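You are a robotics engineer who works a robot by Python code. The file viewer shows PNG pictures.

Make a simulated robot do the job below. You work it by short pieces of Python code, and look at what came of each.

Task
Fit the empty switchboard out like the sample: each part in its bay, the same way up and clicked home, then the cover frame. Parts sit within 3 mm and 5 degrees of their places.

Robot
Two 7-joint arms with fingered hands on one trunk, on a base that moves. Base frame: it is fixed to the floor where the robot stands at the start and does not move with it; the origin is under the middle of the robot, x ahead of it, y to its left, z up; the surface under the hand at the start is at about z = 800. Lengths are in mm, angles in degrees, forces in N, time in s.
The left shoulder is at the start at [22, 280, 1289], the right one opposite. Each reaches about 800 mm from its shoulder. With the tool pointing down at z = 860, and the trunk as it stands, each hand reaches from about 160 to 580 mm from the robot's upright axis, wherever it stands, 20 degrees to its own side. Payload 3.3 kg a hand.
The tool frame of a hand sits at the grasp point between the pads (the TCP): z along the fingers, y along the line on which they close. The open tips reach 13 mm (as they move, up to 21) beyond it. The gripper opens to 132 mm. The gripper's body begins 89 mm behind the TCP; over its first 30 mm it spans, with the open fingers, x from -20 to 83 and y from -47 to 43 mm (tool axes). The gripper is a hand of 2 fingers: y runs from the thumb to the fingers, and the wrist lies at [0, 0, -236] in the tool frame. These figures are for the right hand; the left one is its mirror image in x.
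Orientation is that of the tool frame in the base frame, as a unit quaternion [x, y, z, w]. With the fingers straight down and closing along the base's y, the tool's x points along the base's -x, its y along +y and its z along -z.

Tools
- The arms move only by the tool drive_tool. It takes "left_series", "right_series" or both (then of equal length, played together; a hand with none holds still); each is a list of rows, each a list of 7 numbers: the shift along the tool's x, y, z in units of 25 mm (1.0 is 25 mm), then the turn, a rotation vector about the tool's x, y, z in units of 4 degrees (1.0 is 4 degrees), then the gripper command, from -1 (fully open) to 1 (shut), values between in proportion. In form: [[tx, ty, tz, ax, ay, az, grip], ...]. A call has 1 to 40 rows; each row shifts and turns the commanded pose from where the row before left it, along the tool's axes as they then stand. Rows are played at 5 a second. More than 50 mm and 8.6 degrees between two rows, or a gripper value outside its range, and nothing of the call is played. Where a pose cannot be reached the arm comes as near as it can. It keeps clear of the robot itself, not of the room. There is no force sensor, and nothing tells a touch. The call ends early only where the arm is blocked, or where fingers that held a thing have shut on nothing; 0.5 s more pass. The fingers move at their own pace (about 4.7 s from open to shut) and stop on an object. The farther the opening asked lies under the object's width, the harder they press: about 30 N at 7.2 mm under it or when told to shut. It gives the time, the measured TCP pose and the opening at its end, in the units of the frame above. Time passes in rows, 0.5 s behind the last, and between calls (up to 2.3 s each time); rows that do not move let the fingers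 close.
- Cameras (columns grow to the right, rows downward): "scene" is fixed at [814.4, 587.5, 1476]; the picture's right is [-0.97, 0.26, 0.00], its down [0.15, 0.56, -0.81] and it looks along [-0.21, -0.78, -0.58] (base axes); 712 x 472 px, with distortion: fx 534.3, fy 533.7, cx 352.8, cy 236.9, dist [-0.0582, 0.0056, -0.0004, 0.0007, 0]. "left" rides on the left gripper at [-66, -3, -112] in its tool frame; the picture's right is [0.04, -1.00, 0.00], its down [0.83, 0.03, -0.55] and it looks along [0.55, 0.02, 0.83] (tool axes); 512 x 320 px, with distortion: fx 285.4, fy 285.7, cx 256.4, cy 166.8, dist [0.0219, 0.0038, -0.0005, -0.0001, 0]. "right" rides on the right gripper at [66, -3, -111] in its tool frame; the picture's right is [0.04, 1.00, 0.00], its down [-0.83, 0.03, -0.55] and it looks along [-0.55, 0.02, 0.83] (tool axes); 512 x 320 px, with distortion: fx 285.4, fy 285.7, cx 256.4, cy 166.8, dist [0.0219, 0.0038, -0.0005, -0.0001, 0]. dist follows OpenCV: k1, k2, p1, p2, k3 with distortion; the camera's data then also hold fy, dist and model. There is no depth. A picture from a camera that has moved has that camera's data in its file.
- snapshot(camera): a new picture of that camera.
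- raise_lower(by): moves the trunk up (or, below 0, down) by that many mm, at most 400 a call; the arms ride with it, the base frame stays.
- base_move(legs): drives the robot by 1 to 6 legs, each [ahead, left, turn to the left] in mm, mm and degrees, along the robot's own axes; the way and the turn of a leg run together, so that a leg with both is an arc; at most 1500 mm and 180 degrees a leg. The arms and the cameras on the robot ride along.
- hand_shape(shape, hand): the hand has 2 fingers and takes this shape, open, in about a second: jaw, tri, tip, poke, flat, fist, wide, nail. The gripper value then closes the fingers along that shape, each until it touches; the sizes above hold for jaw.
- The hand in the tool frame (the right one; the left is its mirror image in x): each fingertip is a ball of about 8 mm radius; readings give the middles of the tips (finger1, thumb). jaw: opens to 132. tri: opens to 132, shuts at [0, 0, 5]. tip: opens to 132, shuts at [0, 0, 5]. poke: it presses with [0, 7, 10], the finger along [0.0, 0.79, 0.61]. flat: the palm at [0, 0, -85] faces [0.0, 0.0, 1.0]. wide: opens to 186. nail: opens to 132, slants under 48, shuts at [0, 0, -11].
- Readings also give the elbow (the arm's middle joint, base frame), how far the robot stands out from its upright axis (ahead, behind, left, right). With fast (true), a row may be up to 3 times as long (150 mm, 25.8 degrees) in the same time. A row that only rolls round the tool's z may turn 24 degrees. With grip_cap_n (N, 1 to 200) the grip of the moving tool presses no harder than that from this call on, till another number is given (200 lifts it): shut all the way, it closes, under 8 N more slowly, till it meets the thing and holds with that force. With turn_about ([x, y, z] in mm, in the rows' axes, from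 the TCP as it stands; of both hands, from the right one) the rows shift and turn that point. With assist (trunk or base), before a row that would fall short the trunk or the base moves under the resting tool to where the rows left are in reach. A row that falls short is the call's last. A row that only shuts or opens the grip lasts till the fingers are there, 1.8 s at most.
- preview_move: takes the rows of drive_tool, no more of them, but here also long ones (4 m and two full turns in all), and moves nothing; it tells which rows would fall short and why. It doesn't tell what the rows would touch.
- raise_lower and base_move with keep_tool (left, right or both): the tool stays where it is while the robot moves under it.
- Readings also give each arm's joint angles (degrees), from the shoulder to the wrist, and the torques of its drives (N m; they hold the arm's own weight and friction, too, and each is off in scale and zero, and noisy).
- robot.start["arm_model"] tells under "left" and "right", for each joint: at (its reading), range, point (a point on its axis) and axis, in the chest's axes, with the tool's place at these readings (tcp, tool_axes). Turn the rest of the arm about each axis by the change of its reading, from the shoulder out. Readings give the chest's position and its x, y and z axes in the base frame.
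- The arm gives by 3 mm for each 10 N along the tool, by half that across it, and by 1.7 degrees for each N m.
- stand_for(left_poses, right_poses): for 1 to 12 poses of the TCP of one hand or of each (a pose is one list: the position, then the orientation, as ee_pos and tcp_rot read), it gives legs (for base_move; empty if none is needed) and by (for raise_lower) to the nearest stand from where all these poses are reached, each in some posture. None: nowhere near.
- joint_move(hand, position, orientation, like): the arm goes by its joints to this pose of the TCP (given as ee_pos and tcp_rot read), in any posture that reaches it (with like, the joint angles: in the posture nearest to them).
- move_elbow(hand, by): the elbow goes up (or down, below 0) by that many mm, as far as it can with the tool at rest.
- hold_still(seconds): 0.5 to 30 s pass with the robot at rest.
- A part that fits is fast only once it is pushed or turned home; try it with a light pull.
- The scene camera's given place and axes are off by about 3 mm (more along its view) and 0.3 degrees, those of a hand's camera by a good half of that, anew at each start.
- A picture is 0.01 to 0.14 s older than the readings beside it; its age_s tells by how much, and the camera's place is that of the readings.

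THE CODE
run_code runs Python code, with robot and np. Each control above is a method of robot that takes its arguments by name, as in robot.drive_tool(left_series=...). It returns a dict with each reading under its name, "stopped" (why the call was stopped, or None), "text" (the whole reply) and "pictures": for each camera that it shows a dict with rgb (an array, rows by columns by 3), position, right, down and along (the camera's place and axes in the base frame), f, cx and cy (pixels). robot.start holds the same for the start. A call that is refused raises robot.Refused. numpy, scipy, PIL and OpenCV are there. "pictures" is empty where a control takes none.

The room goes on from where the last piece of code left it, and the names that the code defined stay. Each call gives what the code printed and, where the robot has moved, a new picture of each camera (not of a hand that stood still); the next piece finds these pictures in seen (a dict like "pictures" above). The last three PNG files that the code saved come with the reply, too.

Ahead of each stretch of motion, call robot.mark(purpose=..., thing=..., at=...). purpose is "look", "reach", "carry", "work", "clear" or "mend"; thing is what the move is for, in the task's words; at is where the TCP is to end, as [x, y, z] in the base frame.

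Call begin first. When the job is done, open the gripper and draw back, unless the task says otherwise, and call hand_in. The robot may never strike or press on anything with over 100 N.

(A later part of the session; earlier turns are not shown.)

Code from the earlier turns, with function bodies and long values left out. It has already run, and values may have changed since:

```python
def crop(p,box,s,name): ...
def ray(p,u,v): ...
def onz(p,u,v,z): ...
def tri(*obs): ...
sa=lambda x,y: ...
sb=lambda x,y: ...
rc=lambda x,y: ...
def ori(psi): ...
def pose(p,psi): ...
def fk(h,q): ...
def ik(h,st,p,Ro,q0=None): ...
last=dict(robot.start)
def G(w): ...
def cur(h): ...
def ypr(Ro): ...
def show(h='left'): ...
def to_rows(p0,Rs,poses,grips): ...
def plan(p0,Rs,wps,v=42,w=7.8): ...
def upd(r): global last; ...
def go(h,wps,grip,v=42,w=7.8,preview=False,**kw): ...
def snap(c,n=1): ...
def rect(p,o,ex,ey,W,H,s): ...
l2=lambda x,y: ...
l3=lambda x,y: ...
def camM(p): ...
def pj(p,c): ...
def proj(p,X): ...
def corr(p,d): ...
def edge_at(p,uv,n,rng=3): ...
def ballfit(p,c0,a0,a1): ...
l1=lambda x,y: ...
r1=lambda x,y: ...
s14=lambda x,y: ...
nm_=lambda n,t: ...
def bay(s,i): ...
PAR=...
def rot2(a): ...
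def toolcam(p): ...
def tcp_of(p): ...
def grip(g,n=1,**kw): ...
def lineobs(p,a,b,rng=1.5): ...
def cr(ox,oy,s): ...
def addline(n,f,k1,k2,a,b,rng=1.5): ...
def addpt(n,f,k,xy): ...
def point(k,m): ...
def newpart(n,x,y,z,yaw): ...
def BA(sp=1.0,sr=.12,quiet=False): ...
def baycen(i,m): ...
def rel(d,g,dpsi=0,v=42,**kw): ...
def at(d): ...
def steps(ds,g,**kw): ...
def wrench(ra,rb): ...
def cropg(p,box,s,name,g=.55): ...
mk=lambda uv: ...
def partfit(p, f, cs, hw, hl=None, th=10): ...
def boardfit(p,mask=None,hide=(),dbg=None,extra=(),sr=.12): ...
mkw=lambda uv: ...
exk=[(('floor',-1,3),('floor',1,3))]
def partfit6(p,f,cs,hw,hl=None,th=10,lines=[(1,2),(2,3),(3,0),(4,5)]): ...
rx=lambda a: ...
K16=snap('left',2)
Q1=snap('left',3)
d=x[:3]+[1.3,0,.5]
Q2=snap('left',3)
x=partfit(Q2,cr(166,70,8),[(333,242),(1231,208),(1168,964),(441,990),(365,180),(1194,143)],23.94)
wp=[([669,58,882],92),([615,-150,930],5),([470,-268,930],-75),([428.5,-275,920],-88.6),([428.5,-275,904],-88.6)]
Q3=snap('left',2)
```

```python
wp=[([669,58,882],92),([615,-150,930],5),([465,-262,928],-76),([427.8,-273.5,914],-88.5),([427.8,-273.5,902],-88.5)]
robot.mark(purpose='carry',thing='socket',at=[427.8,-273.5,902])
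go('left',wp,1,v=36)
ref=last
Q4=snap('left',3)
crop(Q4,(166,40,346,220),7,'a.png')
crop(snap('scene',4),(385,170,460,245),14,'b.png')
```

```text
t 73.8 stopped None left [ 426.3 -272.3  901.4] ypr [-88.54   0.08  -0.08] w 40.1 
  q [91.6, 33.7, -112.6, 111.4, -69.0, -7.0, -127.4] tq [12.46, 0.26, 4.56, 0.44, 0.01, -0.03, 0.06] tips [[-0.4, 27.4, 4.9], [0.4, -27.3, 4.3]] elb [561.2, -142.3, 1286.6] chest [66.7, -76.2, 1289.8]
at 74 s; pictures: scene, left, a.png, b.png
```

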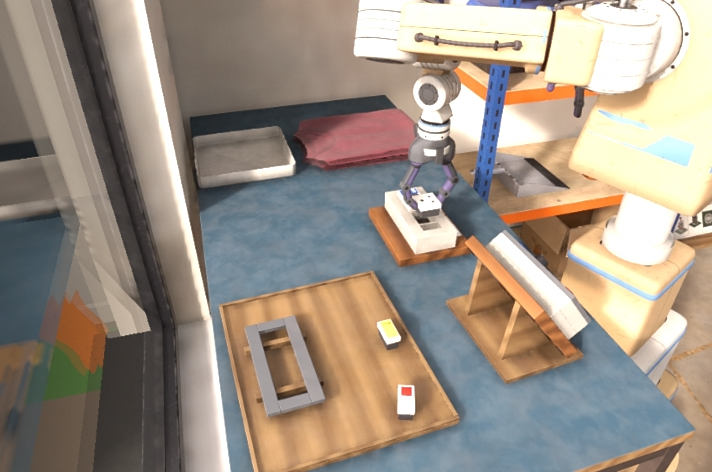

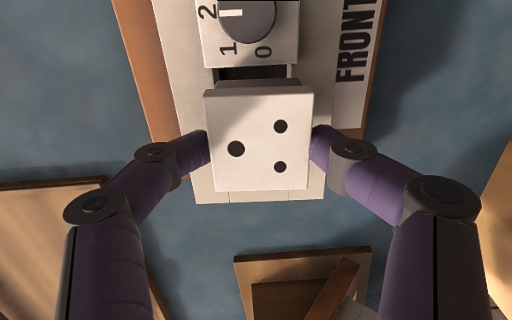

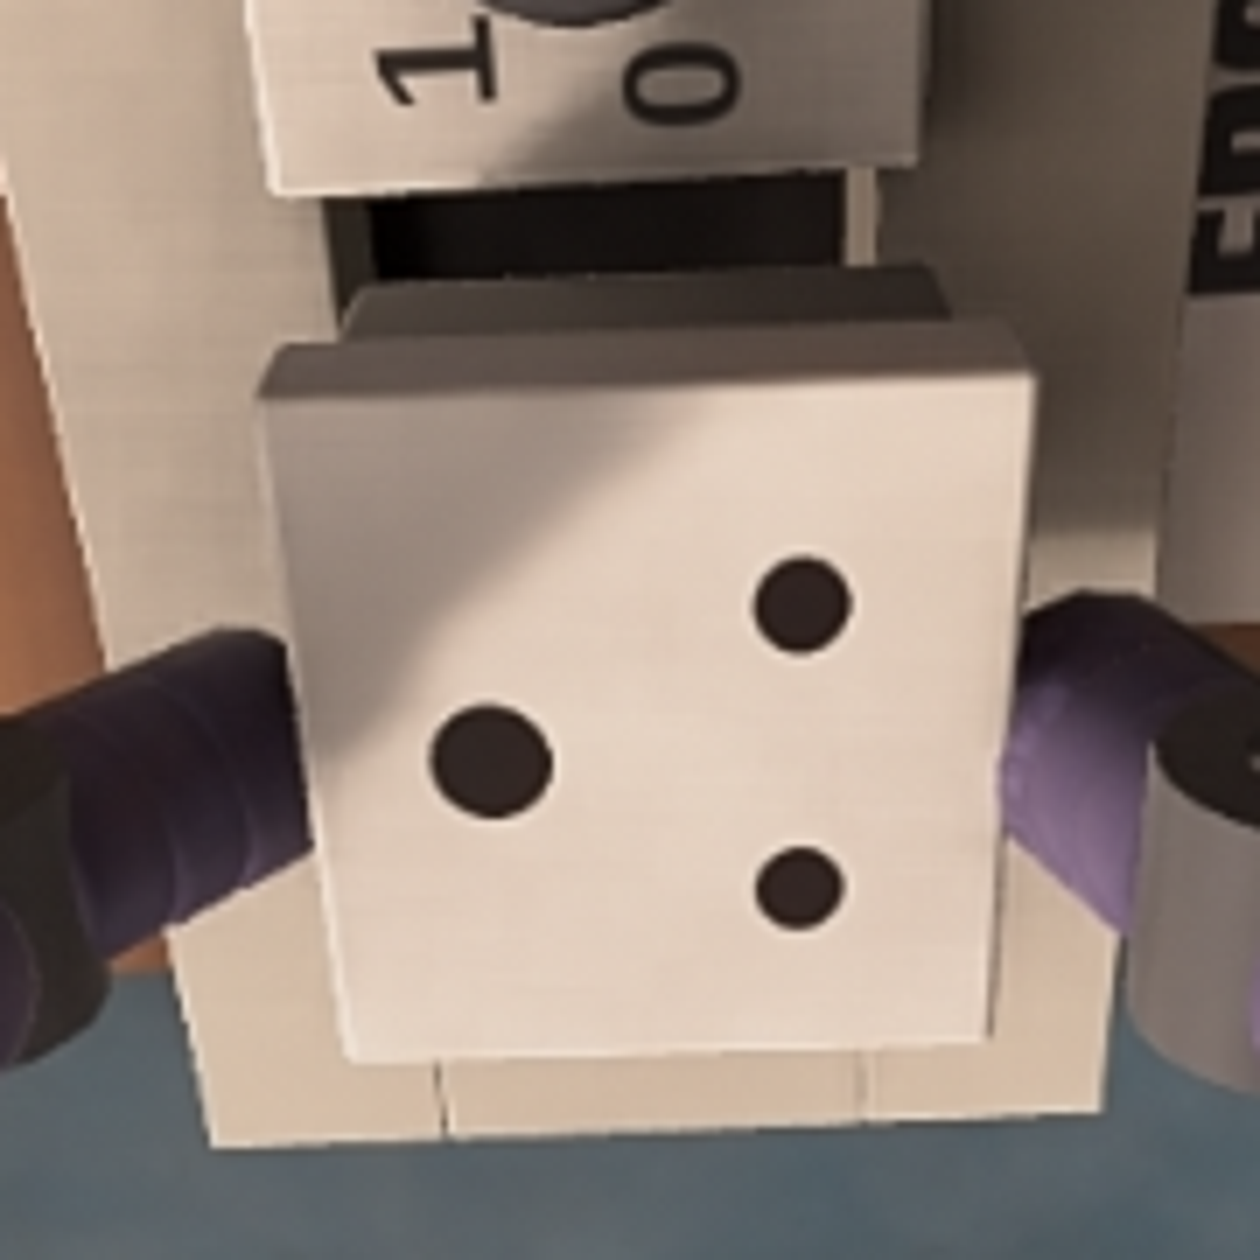

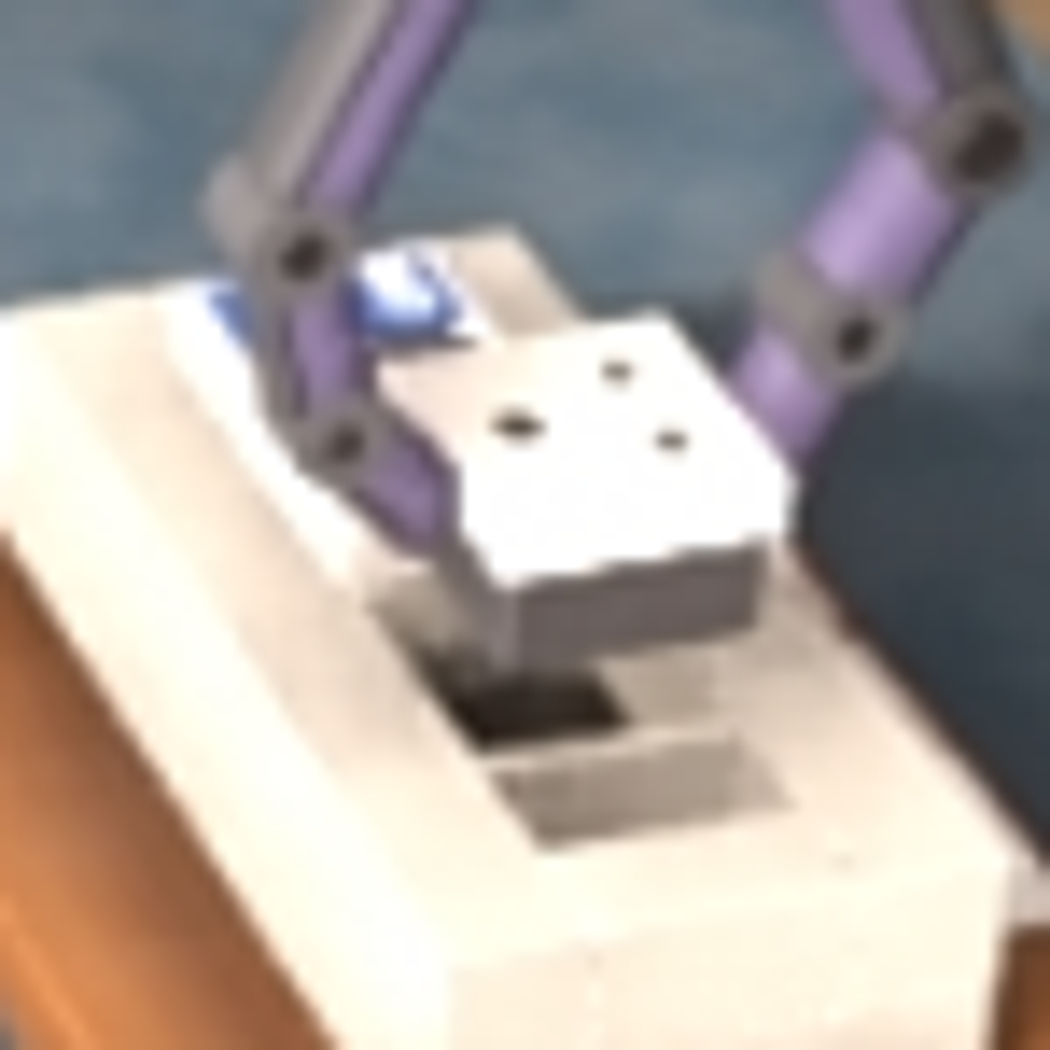

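```python
tob=lambda X:np.r_[(np.array(X)[:2]-[PAR['cx'],PAR['cy']])@rot2(PAR['yaw']),X[2]-PAR['z']]
q16=boardfit(K16,mkw,hide=(2,3),extra=exk)
mks=lambda uv:((uv[:,1]>118)&(uv[:,1]<178))|((uv[:,0]>195)&(uv[:,0]<320)&((uv[:,1]<69)|((uv[:,1]>77)&(uv[:,1]<195))))
qq=boardfit(Q4,mks,hide=(0,2,3),dbg='a.png')
for k in (1,.99,.985,.98):
    x=partfit(q16,cr(166,50,7),[(321,292),(1034,256),(991,880),(408,907),(344,245),(1008,209)],23.94*k,22.39*k,10*k)
    t=tob(tcp_of(q16)[0]+x[:3]);print(k,'regulator',t,'its +y edge',t[1]+23.94*k)
    f=cr(166,40,7)
    print('   from the other side',tob(onz(qq,*f(272,197),PAR['z']+t[2])),tob(onz(qq,*f(919,164),PAR['z']+t[2])))
    x=partfit(qq,f,[(256,398),(1040,372),(993,1041),(347,1062),(283,345),(1013,316)],23.94*k,22.39*k,10*k)
    print('   socket',tob(tcp_of(qq)[0]+x[:3]),ypr(tcp_of(qq)[1])[0]+x[3]+90)
```

```text
boardfit n 242 med 0.13 d [-0.03 -0.61 -0.45  0.    0.06  0.05] tcp [ 429.78 -325.28  884.56] [90.9   0.16  0.25]
boardfit n 161 med 0.13 d [-0.21  2.09  1.43 -0.05 -0.09  0.16] tcp [ 426.22 -271.02  902.56] [-88.91  -0.04  -0.18]
part top rel. TCP [  1.39  -0.2  -12.89] dpsi 0.83 res [-0.17  0.67  0.94 -1.49  0.12  0.31 -0.47  0.1 ]
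1 regulator [  0.08 -25.32   9.08] its +y edge -1.381815737834927
   from the other side [22.43 -0.25  9.08] [-22.12  -0.38   9.08]
part top rel. TCP [ 1.   -1.83  0.14] dpsi -0.69 res [ 0.63 -0.02 -0.25 -0.52 -0.4   0.89 -0.08 -0.43]
   socket [-2.56 27.39 40.11] 0.4055747815271076
part top rel. TCP [  1.37   0.46 -11.66] dpsi 0.83 res [-0.17  0.67  0.94 -1.49  0.12  0.31 -0.47  0.1 ]
0.99 regulator [  0.08 -24.67  10.32] its +y edge -0.9650606415591945
   from the other side [22.21 -0.56 10.32] [-21.96  -0.69  10.32]
part top rel. TCP [ 1.01 -2.46  1.25] dpsi -0.69 res [ 0.63 -0.02 -0.25 -0.52 -0.4   0.89 -0.08 -0.43]
   socket [-2.57 26.76 41.22] 0.40557517663731346
part top rel. TCP [  1.36   0.79 -11.04] dpsi 0.83 res [-0.17  0.67  0.94 -1.49  0.12  0.31 -0.47  0.1 ]
0.985 regulator [  0.08 -24.34  10.94] its +y edge -0.7566837158274637
   from the other side [22.09 -0.72 10.94] [-21.88  -0.85  10.94]
part top rel. TCP [ 1.01 -2.78  1.8 ] dpsi -0.69 res [ 0.63 -0.02 -0.25 -0.52 -0.4   0.89 -0.08 -0.43]
   socket [-2.58 26.44 41.77] 0.40557521323039225
part top rel. TCP [  1.35   1.11 -10.42] dpsi 0.83 res [-0.17  0.67  0.94 -1.49  0.12  0.31 -0.47  0.1 ]
0.98 regulator [  0.08 -24.01  11.56] its +y edge -0.5483064232042736
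   from the other side [21.98 -0.87 11.56] [-21.8   -1.    11.56]
part top rel. TCP [ 1.01 -3.1   2.35] dpsi -0.69 res [ 0.63 -0.02 -0.25 -0.52 -0.4   0.89 -0.08 -0.43]
   socket [-2.58 26.12 42.33] 0.40557475489626427
at 74 s; pictures: a.png
```

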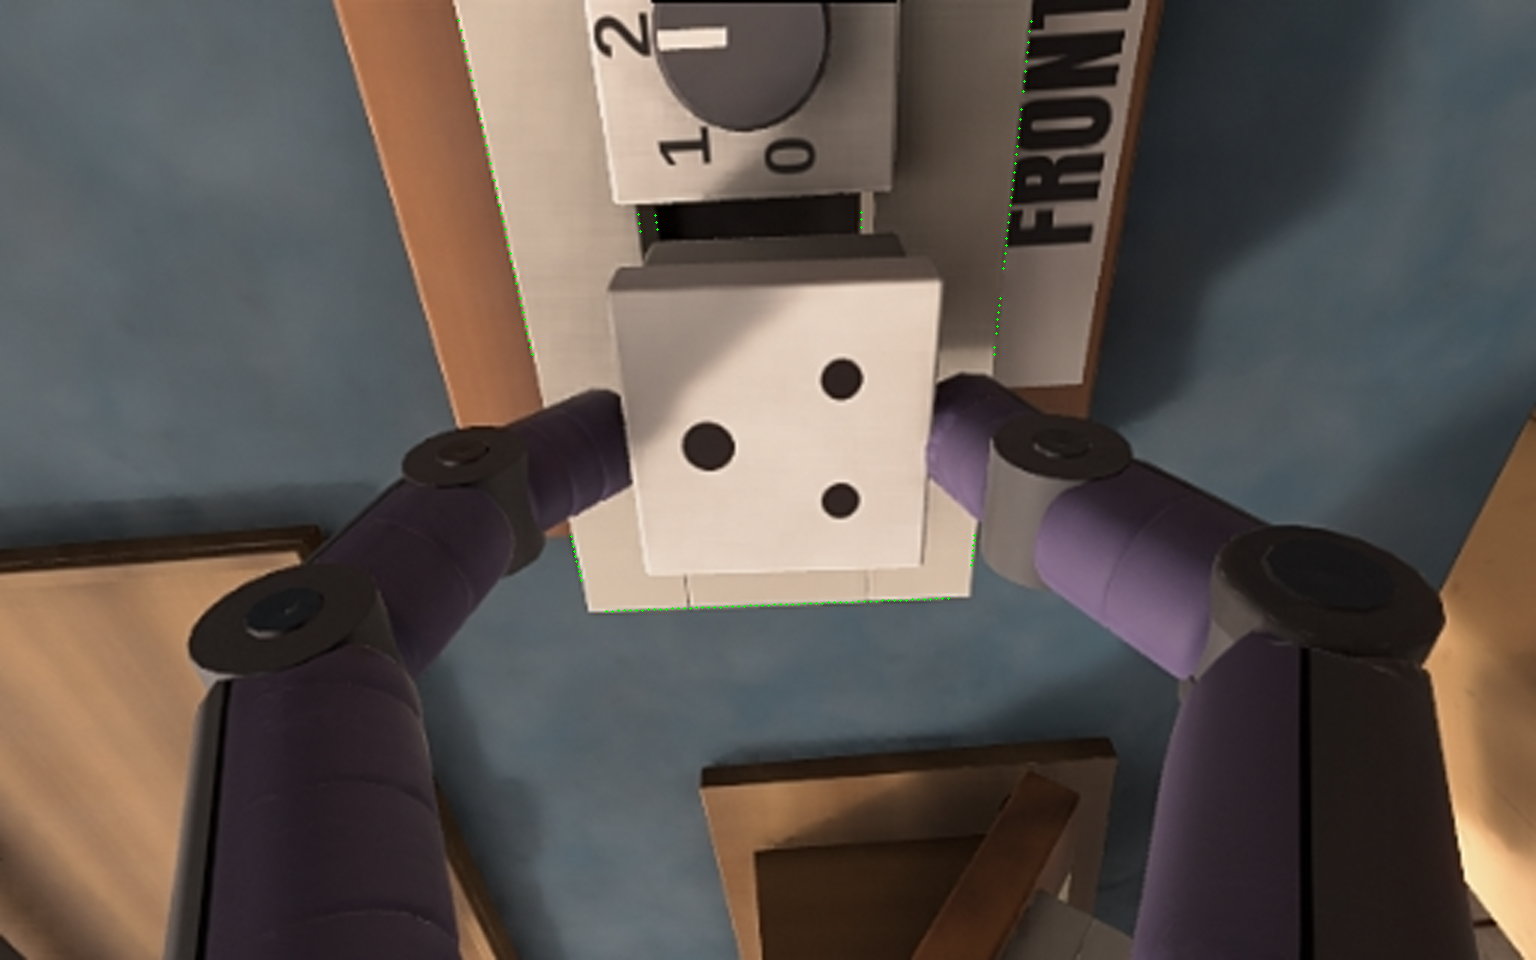

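```python
k=.985
x=partfit(Q3,cr(166,70,8),[(288,214),(1192,184),(1133,948),(401,974),(319,156),(1157,120)],23.94*k,22.39*k,10*k)
inh=tcp_of(Q3)[1].inv().apply(x[:3]);inyaw=x[3]
def offs(q,i,flip):
    a,b=tcp_of(q);top=a+b.apply(inh);bot=a+b.apply(inh+[0,0,27]);yw=ypr(b)[0]+inyaw+(90 if flip else -90)
    print('top',tob(top),'bottom',tob(bot),'yaw',round(yw,2));return baycen(i,PAR)-bot,PAR['yaw']-yw
d,dy=offs(qq,1,True)
robot.mark(purpose='carry',thing='socket',at=at(d+[0,0,2]))
rel(d+[0,0,2],1,dy,v=8)
Q5=snap('left',3);qq=boardfit(Q5,mks,hide=(0,2,3));d,dy=offs(qq,1,True);print(d,dy)
cropg(Q5,(186,50,336,110),9,'a.png',.7)
crop(snap('scene',4),(385,170,460,245),14,'b.png')
```

```text
part top rel. TCP [-1.05  2.98  2.2 ] dpsi -0.12 res [-0.14  0.02  0.21 -0.05  0.1  -0.2  -0.13  0.24]
top [-2.82 26.16 42.17] bottom [-2.91 26.14 15.17] yaw 0.97
t 75.2 stopped None left [ 431.3 -274.3  888.8] ypr [-88.06   0.09  -0.24] w 40.1 
  q [89.7, 33.8, -113.3, 109.1, -67.5, -8.1, -129.3] tq [11.72, 0.5, 4.32, 0.29, 0.07, -0.06, -0.02] tips [[-0.4, 27.4, 4.9], [0.4, -27.3, 4.3]] elb [565.6, -143.9, 1274.5] chest [66.8, -76.1, 1289.8]
boardfit n 158 med 0.13 d [ 0.53  1.23  1.43 -0.03 -0.1   0.21] tcp [ 430.27 -272.02  889.14] [-88.4    0.01  -0.07]
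top [ 1.22 25.06 28.75] bottom [ 1.19 25.07  1.75] yaw 1.48
[-1.17 -0.66 -1.75] -0.06279072119012685
at 75 s; pictures: scene, left, a.png, b.png
```

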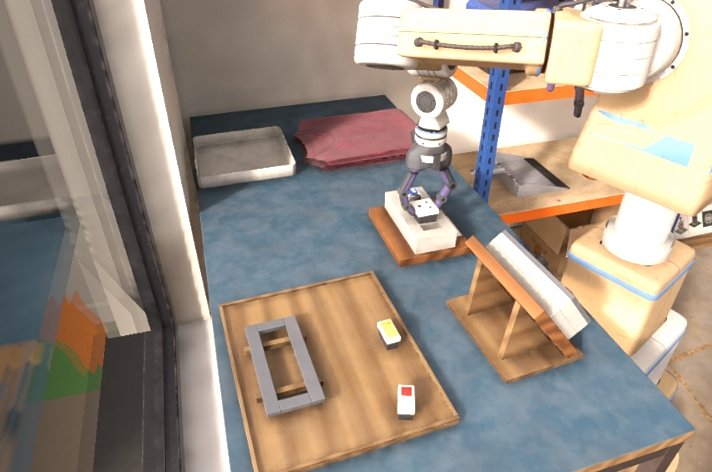

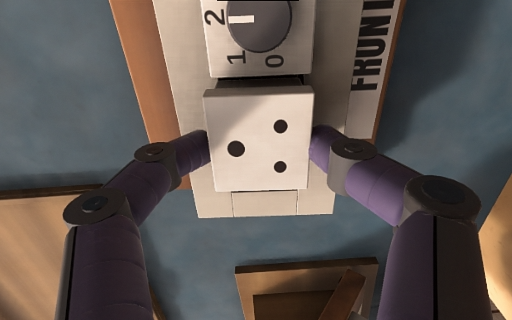

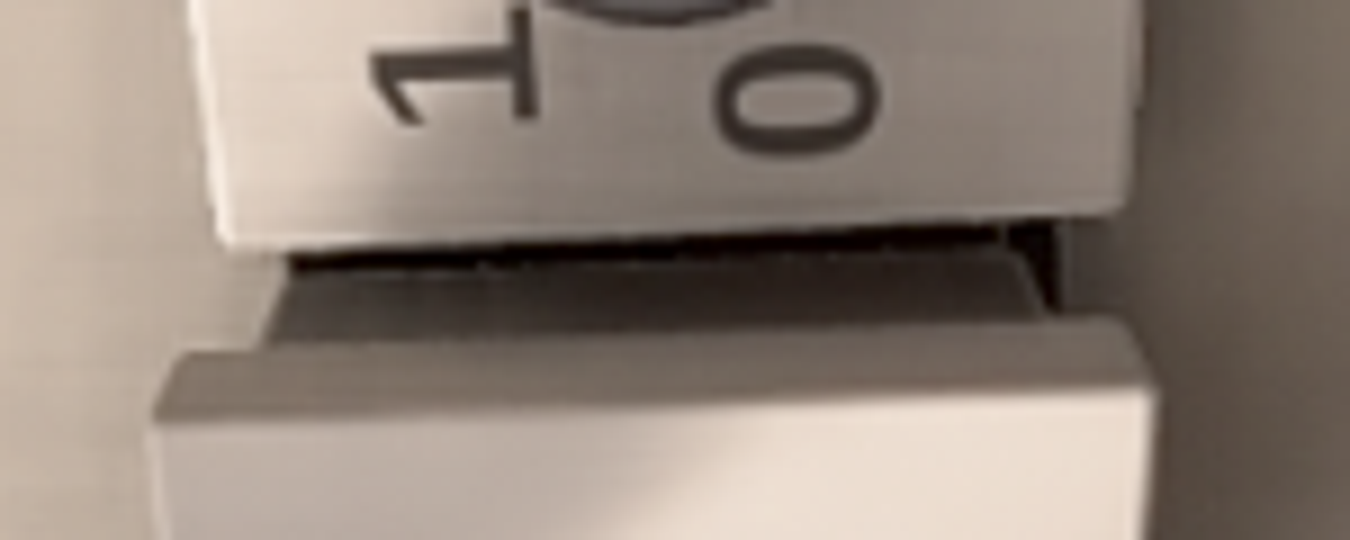

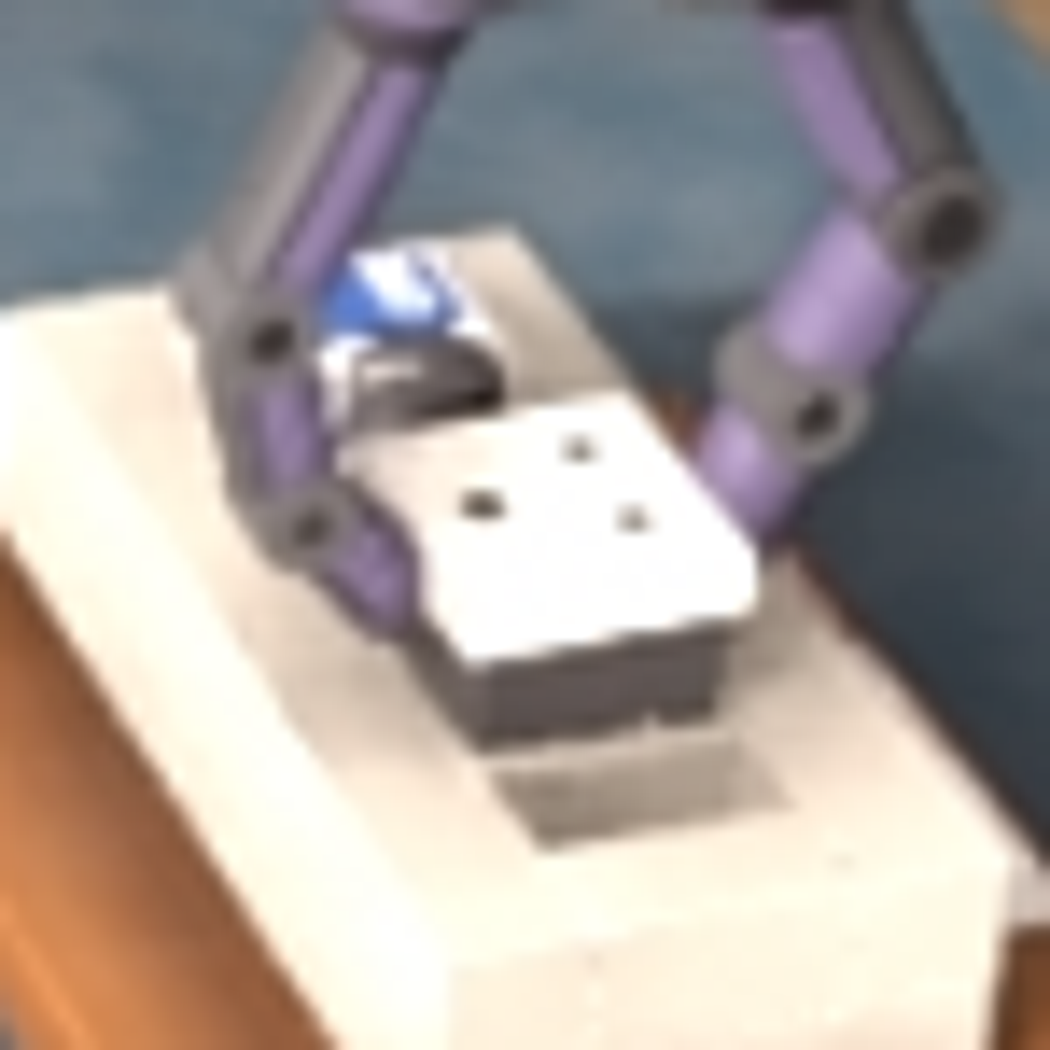

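```python
f=cr(186,50,9)
print([tob(onz(qq,*f(*a),PAR['z']+1.75)) for a in [(293,275),(1015,250)]],[tob(onz(qq,*f(*a),PAR['z']+10.94)) for a in [(222,252),(1125,216)]])
robot.mark(purpose='carry',thing='socket',at=at([-1.1,-.6,-8]))
steps([[-1.05,-.6,0]],1)
qq=boardfit(snap('left',2),mks,hide=(0,2,3));d,dy=offs(qq,1,True);print(d,dy)
assert abs(d[:2]).max()<.6
steps([[d[0]*.6,d[1]*.6,-1.5],[0,0,-2.5],[0,0,-3]],1)
Q6=snap('left',3);qq=boardfit(Q6,mks,hide=(0,2,3));offs(qq,1,True);print('ext force',wrench(ref,last))
crop(Q6,(166,40,346,220),7,'a.png')
crop(snap('scene',4),(385,170,460,245),14,'b.png')
```

```text
[array([19.98,  3.27,  1.75]), array([-17.97,   3.39,   1.75])] [array([22.  , -0.68, 10.94]), array([-21.96,  -0.76,  10.94])]
t 75.7 stopped None left [ 428.9 -276.4  888.1] ypr [-88.06   0.09  -0.24] w 40.1 
  q [89.6, 33.4, -113.3, 108.7, -67.5, -8.1, -129.3] tq [11.74, -0.31, 4.34, -0.15, 0.04, 0.05, -0.02] tips [[-0.4, 27.4, 4.9], [0.4, -27.3, 4.3]] elb [560.0, -145.3, 1275.6] chest [66.7, -76.1, 1289.8]
  cmd [ 429.7  -275.73  888.83]
boardfit n 159 med 0.14 d [ 0.03  2.81  0.47 -0.05 -0.09  0.2 ] tcp [ 429.28 -273.12  888.42] [-88.44   0.03  -0.2 ]
top [ 0.21 23.98 28.03] bottom [ 0.11 24.    1.03] yaw 1.44
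[-0.12  0.44 -1.03] -0.01835690359826092
t 76.7 stopped None left [ 429.6 -275.3  880.8] ypr [-88.06   0.09  -0.24] w 40.1 
  q [88.7, 33.4, -113.6, 108.0, -66.8, -8.8, -130.0] tq [11.65, 0.09, 3.98, -0.01, -0.28, -0.15, -0.01] tips [[-0.4, 27.4, 4.9], [0.0, -27.7, 3.5]] elb [561.1, -144.1, 1272.5] chest [66.5, -76.2, 1289.8]
  cmd [ 429.62 -275.47  881.83]
boardfit n 161 med 0.12 d [ 0.85  0.38  0.7  -0.01 -0.08  0.17] tcp [ 429.51 -272.51  881.89] [-88.51   0.02  -0.2 ]
top [ 0.45 24.59 21.5 ] bottom [ 0.36 24.6  -5.5 ] yaw 1.37
ext force [-1.01 -0.13  2.35]
at 77 s; pictures: scene, left, a.png, b.png
```

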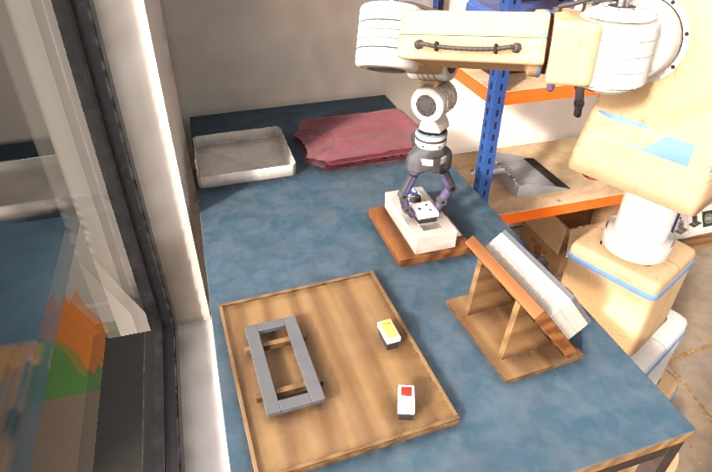

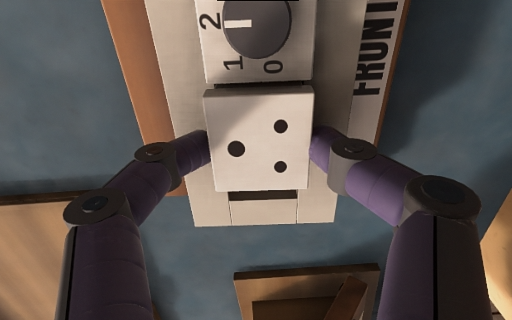

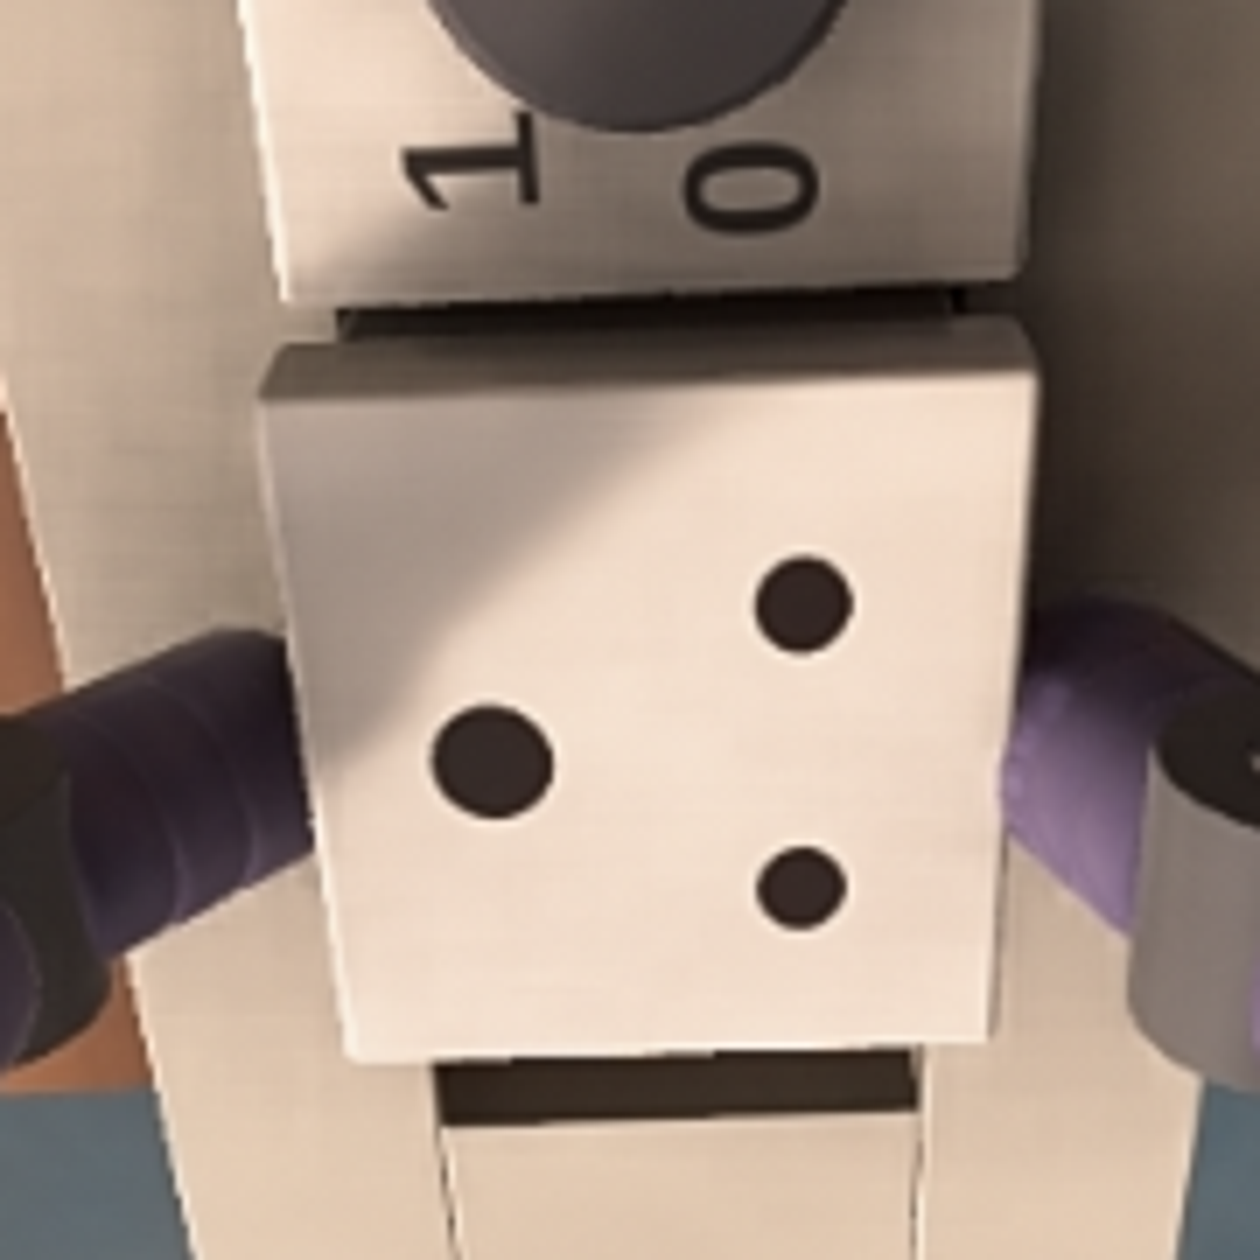

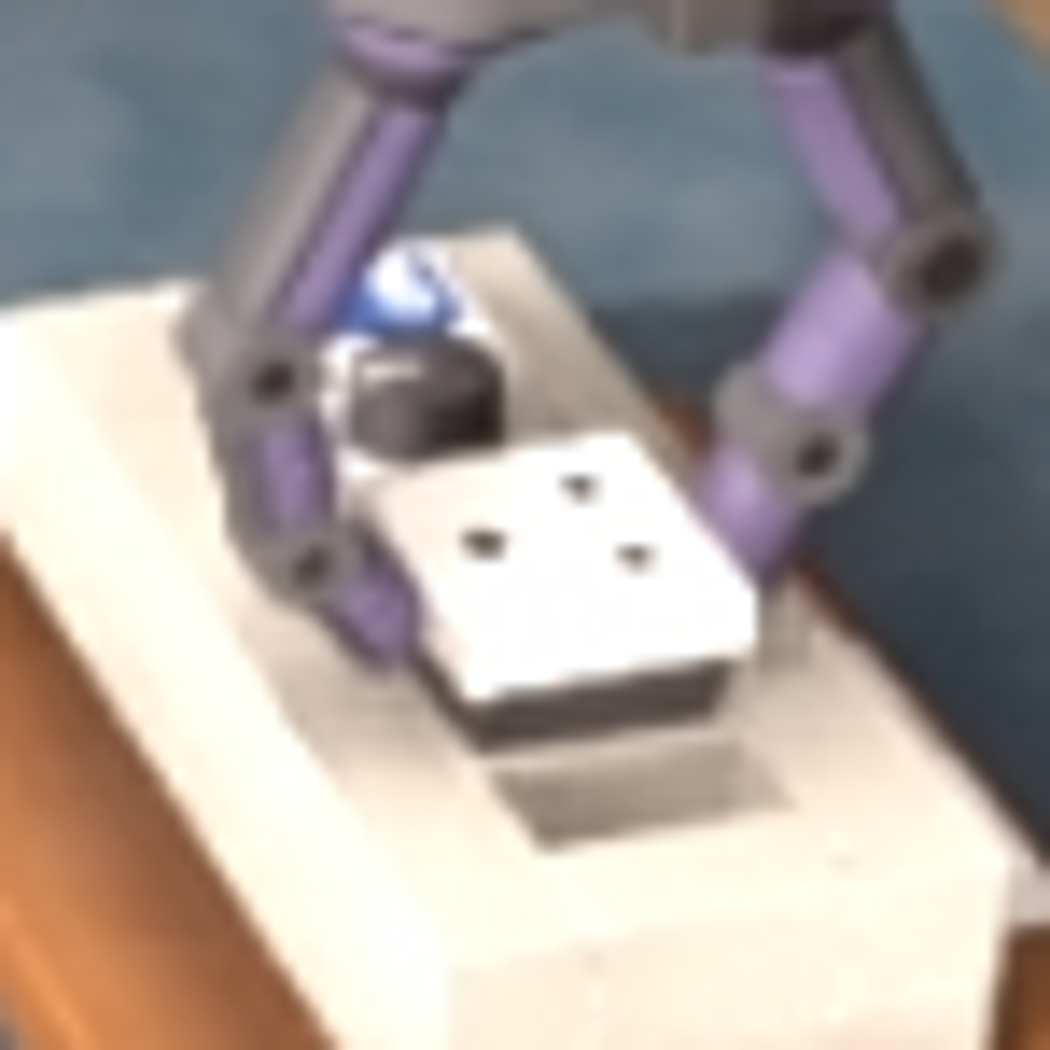

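```python
steps([[-.2,0,-3],[0,0,-2.5],[0,0,0]],[1,1,G(51)])
print('ext force',wrench(ref,last))
robot.mark(purpose='work',thing='socket',at=[429.5,-278,885])
steps([[0,-1.5,8],[0,-1.5,8.5],[0,0,0]],[G(51),G(51),G(22)])
Q7=snap('left',2);qq=boardfit(Q7,mks,hide=(0,1,2,3))
steps([[0,0,-5],[0,0,-5],[0,.4,-5.5],[0,.4,-5.5]],G(22))
Q8=snap('left',2);qq=boardfit(Q8,mks,hide=(0,1,2,3));print('ext force',wrench(ref,last))
im=np.hstack([p['rgb'][50:230,195:325] for p in (Q7,Q8)])
crop({'rgb':im},(0,0,260,180),6,'a.png')
crop(snap('scene',4),(385,170,460,245),14,'b.png')
```

```text
t 78.3 stopped None left [ 429.6 -275.3  876.3] ypr [-88.06   0.08  -0.08] w 50.7 
  q [87.9, 33.1, -113.9, 107.1, -66.2, -9.3, -130.6] tq [11.57, 0.19, 4.07, 0.16, 0.0, 0.0, -0.01] tips [[-0.3, 33.0, 5.1], [0.1, -32.6, 4.6]] elb [560.1, -149.3, 1268.5] chest [66.6, -76.1, 1289.8]
  cmd [ 429.42 -275.47  876.33]
ext force [-0.04  0.03  2.74]
t 80.0 stopped None left [ 430.9 -277.9  894.3] ypr [-88.06   0.09  -0.24] w 21.5 
  q [90.2, 33.5, -112.7, 108.5, -68.2, -7.3, -129.5] tq [11.88, -0.23, 4.23, 0.0, 0.0, 0.0, 0.02] tips [[-0.1, 16.2, 4.2], [0.1, -16.1, 4.1]] elb [563.9, -145.2, 1276.5] chest [66.7, -76.1, 1289.8]
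  cmd [ 429.42 -278.47  892.83]
boardfit n 155 med 0.13 d [-0.51  0.42  0.28 -0.03 -0.09  0.17] tcp [ 430.89 -276.11  893.87] [-88.37   0.03  -0.16]
t 81.3 stopped None left [ 426.5 -279.   881.7] ypr [-88.38  -0.23  -0.73] w 25.9 
  q [88.5, 33.1, -113.0, 106.7, -66.6, -8.0, -131.1] tq [5.74, 3.06, -2.05, -3.67, -2.28, -2.27, 0.04] tips [[0.1, 14.4, 2.0], [-0.8, -15.8, 2.1]] elb [561.5, -146.7, 1272.1] chest [63.6, -74.2, 1290.4]
  cmd [ 429.42 -277.67  871.83]
boardfit n 156 med 0.13 d [-0.8   1.35 -0.82 -0.02 -0.11  0.15] tcp [ 427.01 -276.61  884.51] [-88.6   -0.2   -0.61]
ext force [-11.41   2.16  26.8 ]
at 81 s; pictures: scene, left, a.png, b.png
```

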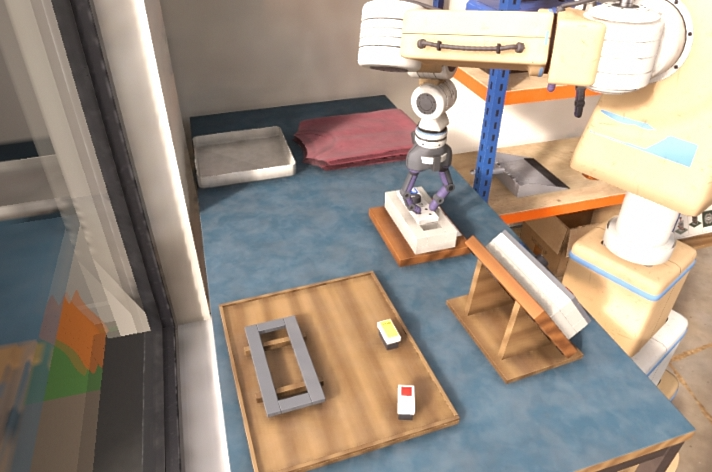

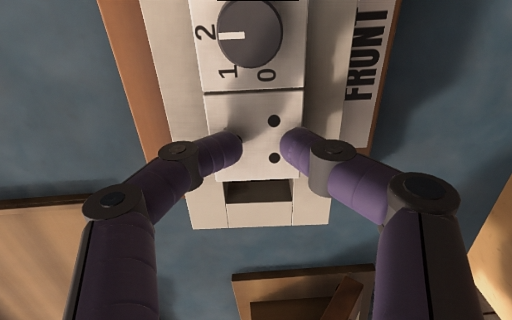

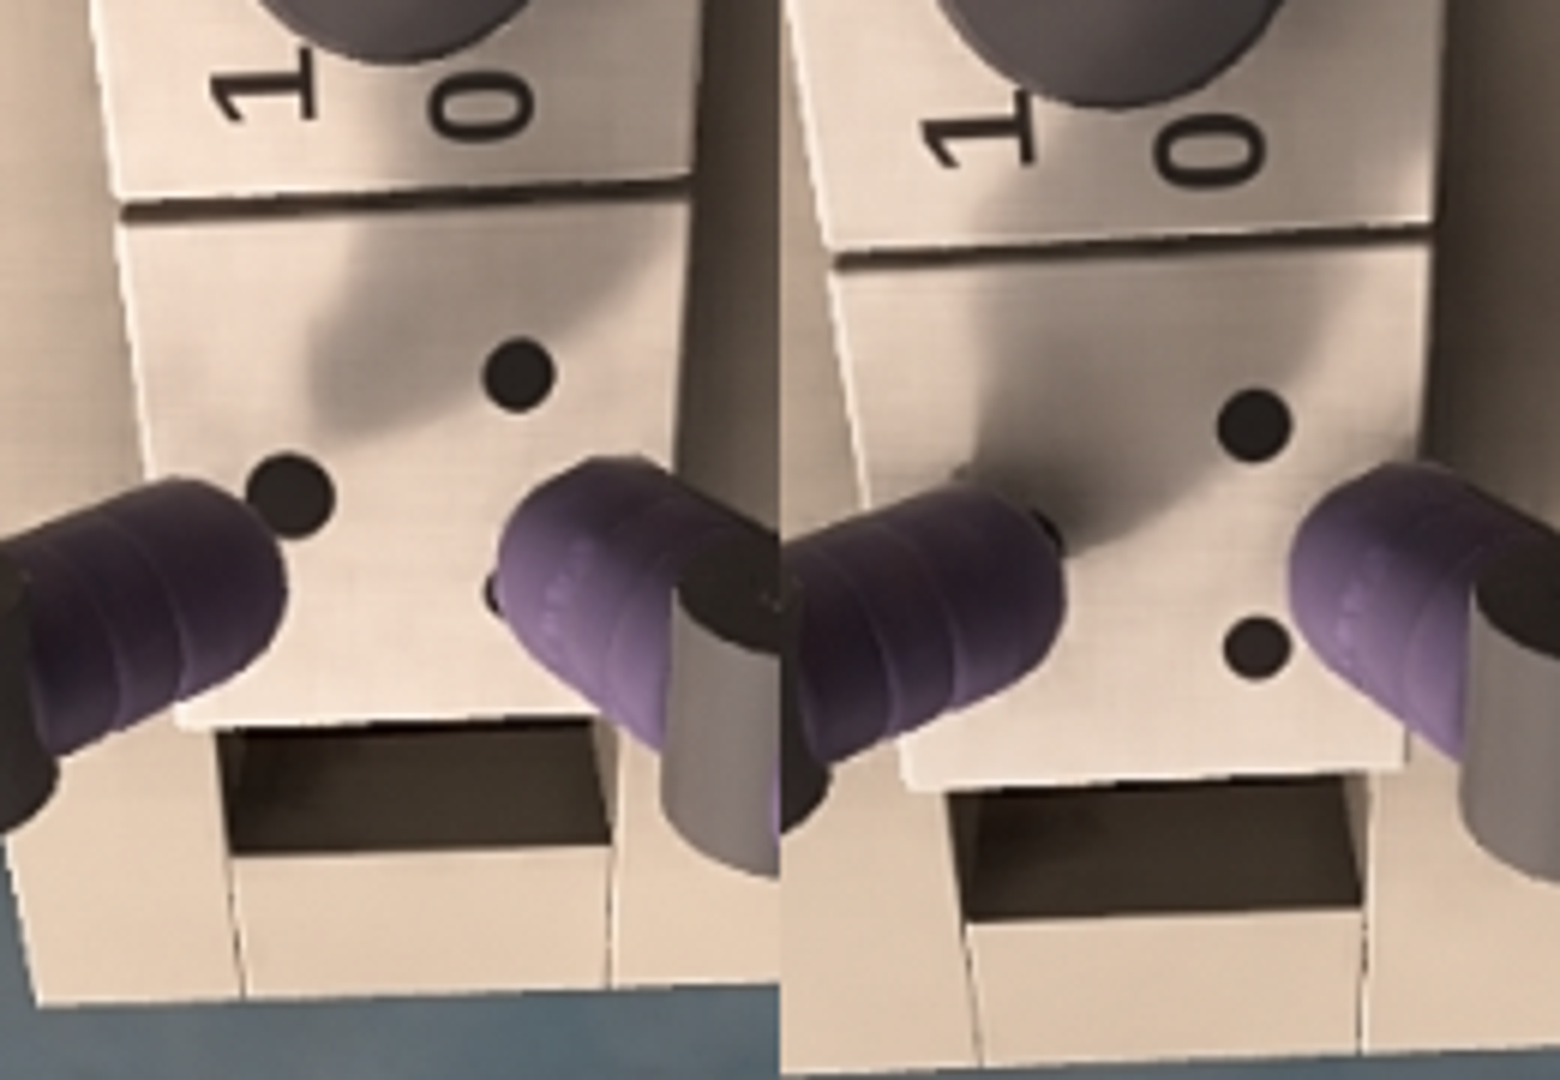

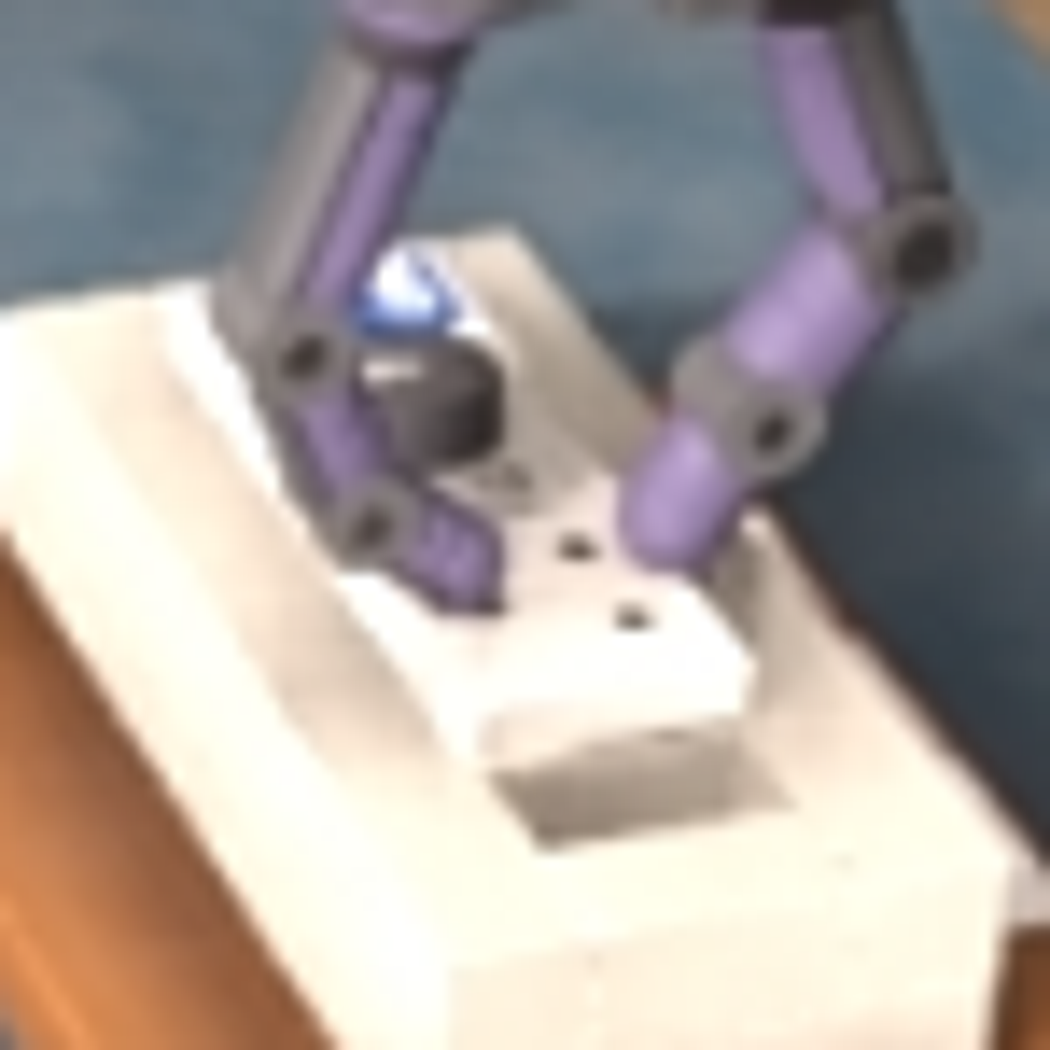

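```python
robot.mark(purpose='work',thing='socket',at=[429.3,-278,877])
steps([[0,-.3,7.5],[0,-.3,8],[0,0,0],[0,0,-6],[0,0,-5.5],[0,0,0]],[G(22),G(22),G(52),G(52),G(52),1],grip_cap_n=14)
La=snap('left',2);q=boardfit(La,mks,hide=(0,1,2,3));print('ext force',wrench(ref,last))
steps([[0,0,3],[0,0,2.5]],1)
Lb=snap('left',2);q=boardfit(Lb,mks,hide=(0,1,2,3));print('ext force',wrench(ref,last))
im=np.hstack([p['rgb'][60:240,195:325] for p in (La,Lb)])
crop({'rgb':im},(0,0,260,180),6,'a.png')
```

```text
t 85.0 stopped None left [ 430.4 -277.1  875.1] ypr [-88.06   0.08  -0.08] w 41.3 
  q [87.7, 33.0, -113.4, 106.5, -66.6, -9.3, -130.9] tq [10.99, -0.54, 4.04, 0.62, 0.19, 0.25, 0.05] tips [[-0.6, 25.9, 4.6], [0.7, -30.2, 3.8]] elb [559.1, -147.9, 1268.4] chest [66.7, -76.8, 1290.1]
  cmd [ 429.42 -278.27  875.83]
boardfit n 168 med 0.13 d [-1.15  1.31  0.4  -0.   -0.11  0.25] tcp [ 430.99 -275.09  876.41] [-88.47  -0.02   0.07]
ext force [ 1.24 -0.35  3.42]
t 85.9 stopped None left [ 431.2 -277.6  882.6] ypr [-88.22  -0.08  -0.08] w 33.3 
  q [88.6, 33.3, -113.0, 107.5, -67.3, -8.7, -130.3] tq [10.72, -1.53, 4.59, 0.95, 0.58, 0.75, -0.02] tips [[0.6, 20.8, 3.8], [-0.1, -22.6, 3.3]] elb [565.3, -147.4, 1271.9] chest [66.9, -76.5, 1290.2]
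  cmd [ 429.42 -278.27  881.33]
boardfit n 160 med 0.23 d [ 0.26  1.38 -0.5  -0.04 -0.17  0.31] tcp [ 431.81 -275.8   883.93] [-88.61  -0.16  -0.01]
ext force [ 3.44 -0.83  2.47]
at 86 s; pictures: scene, left, a.png
```

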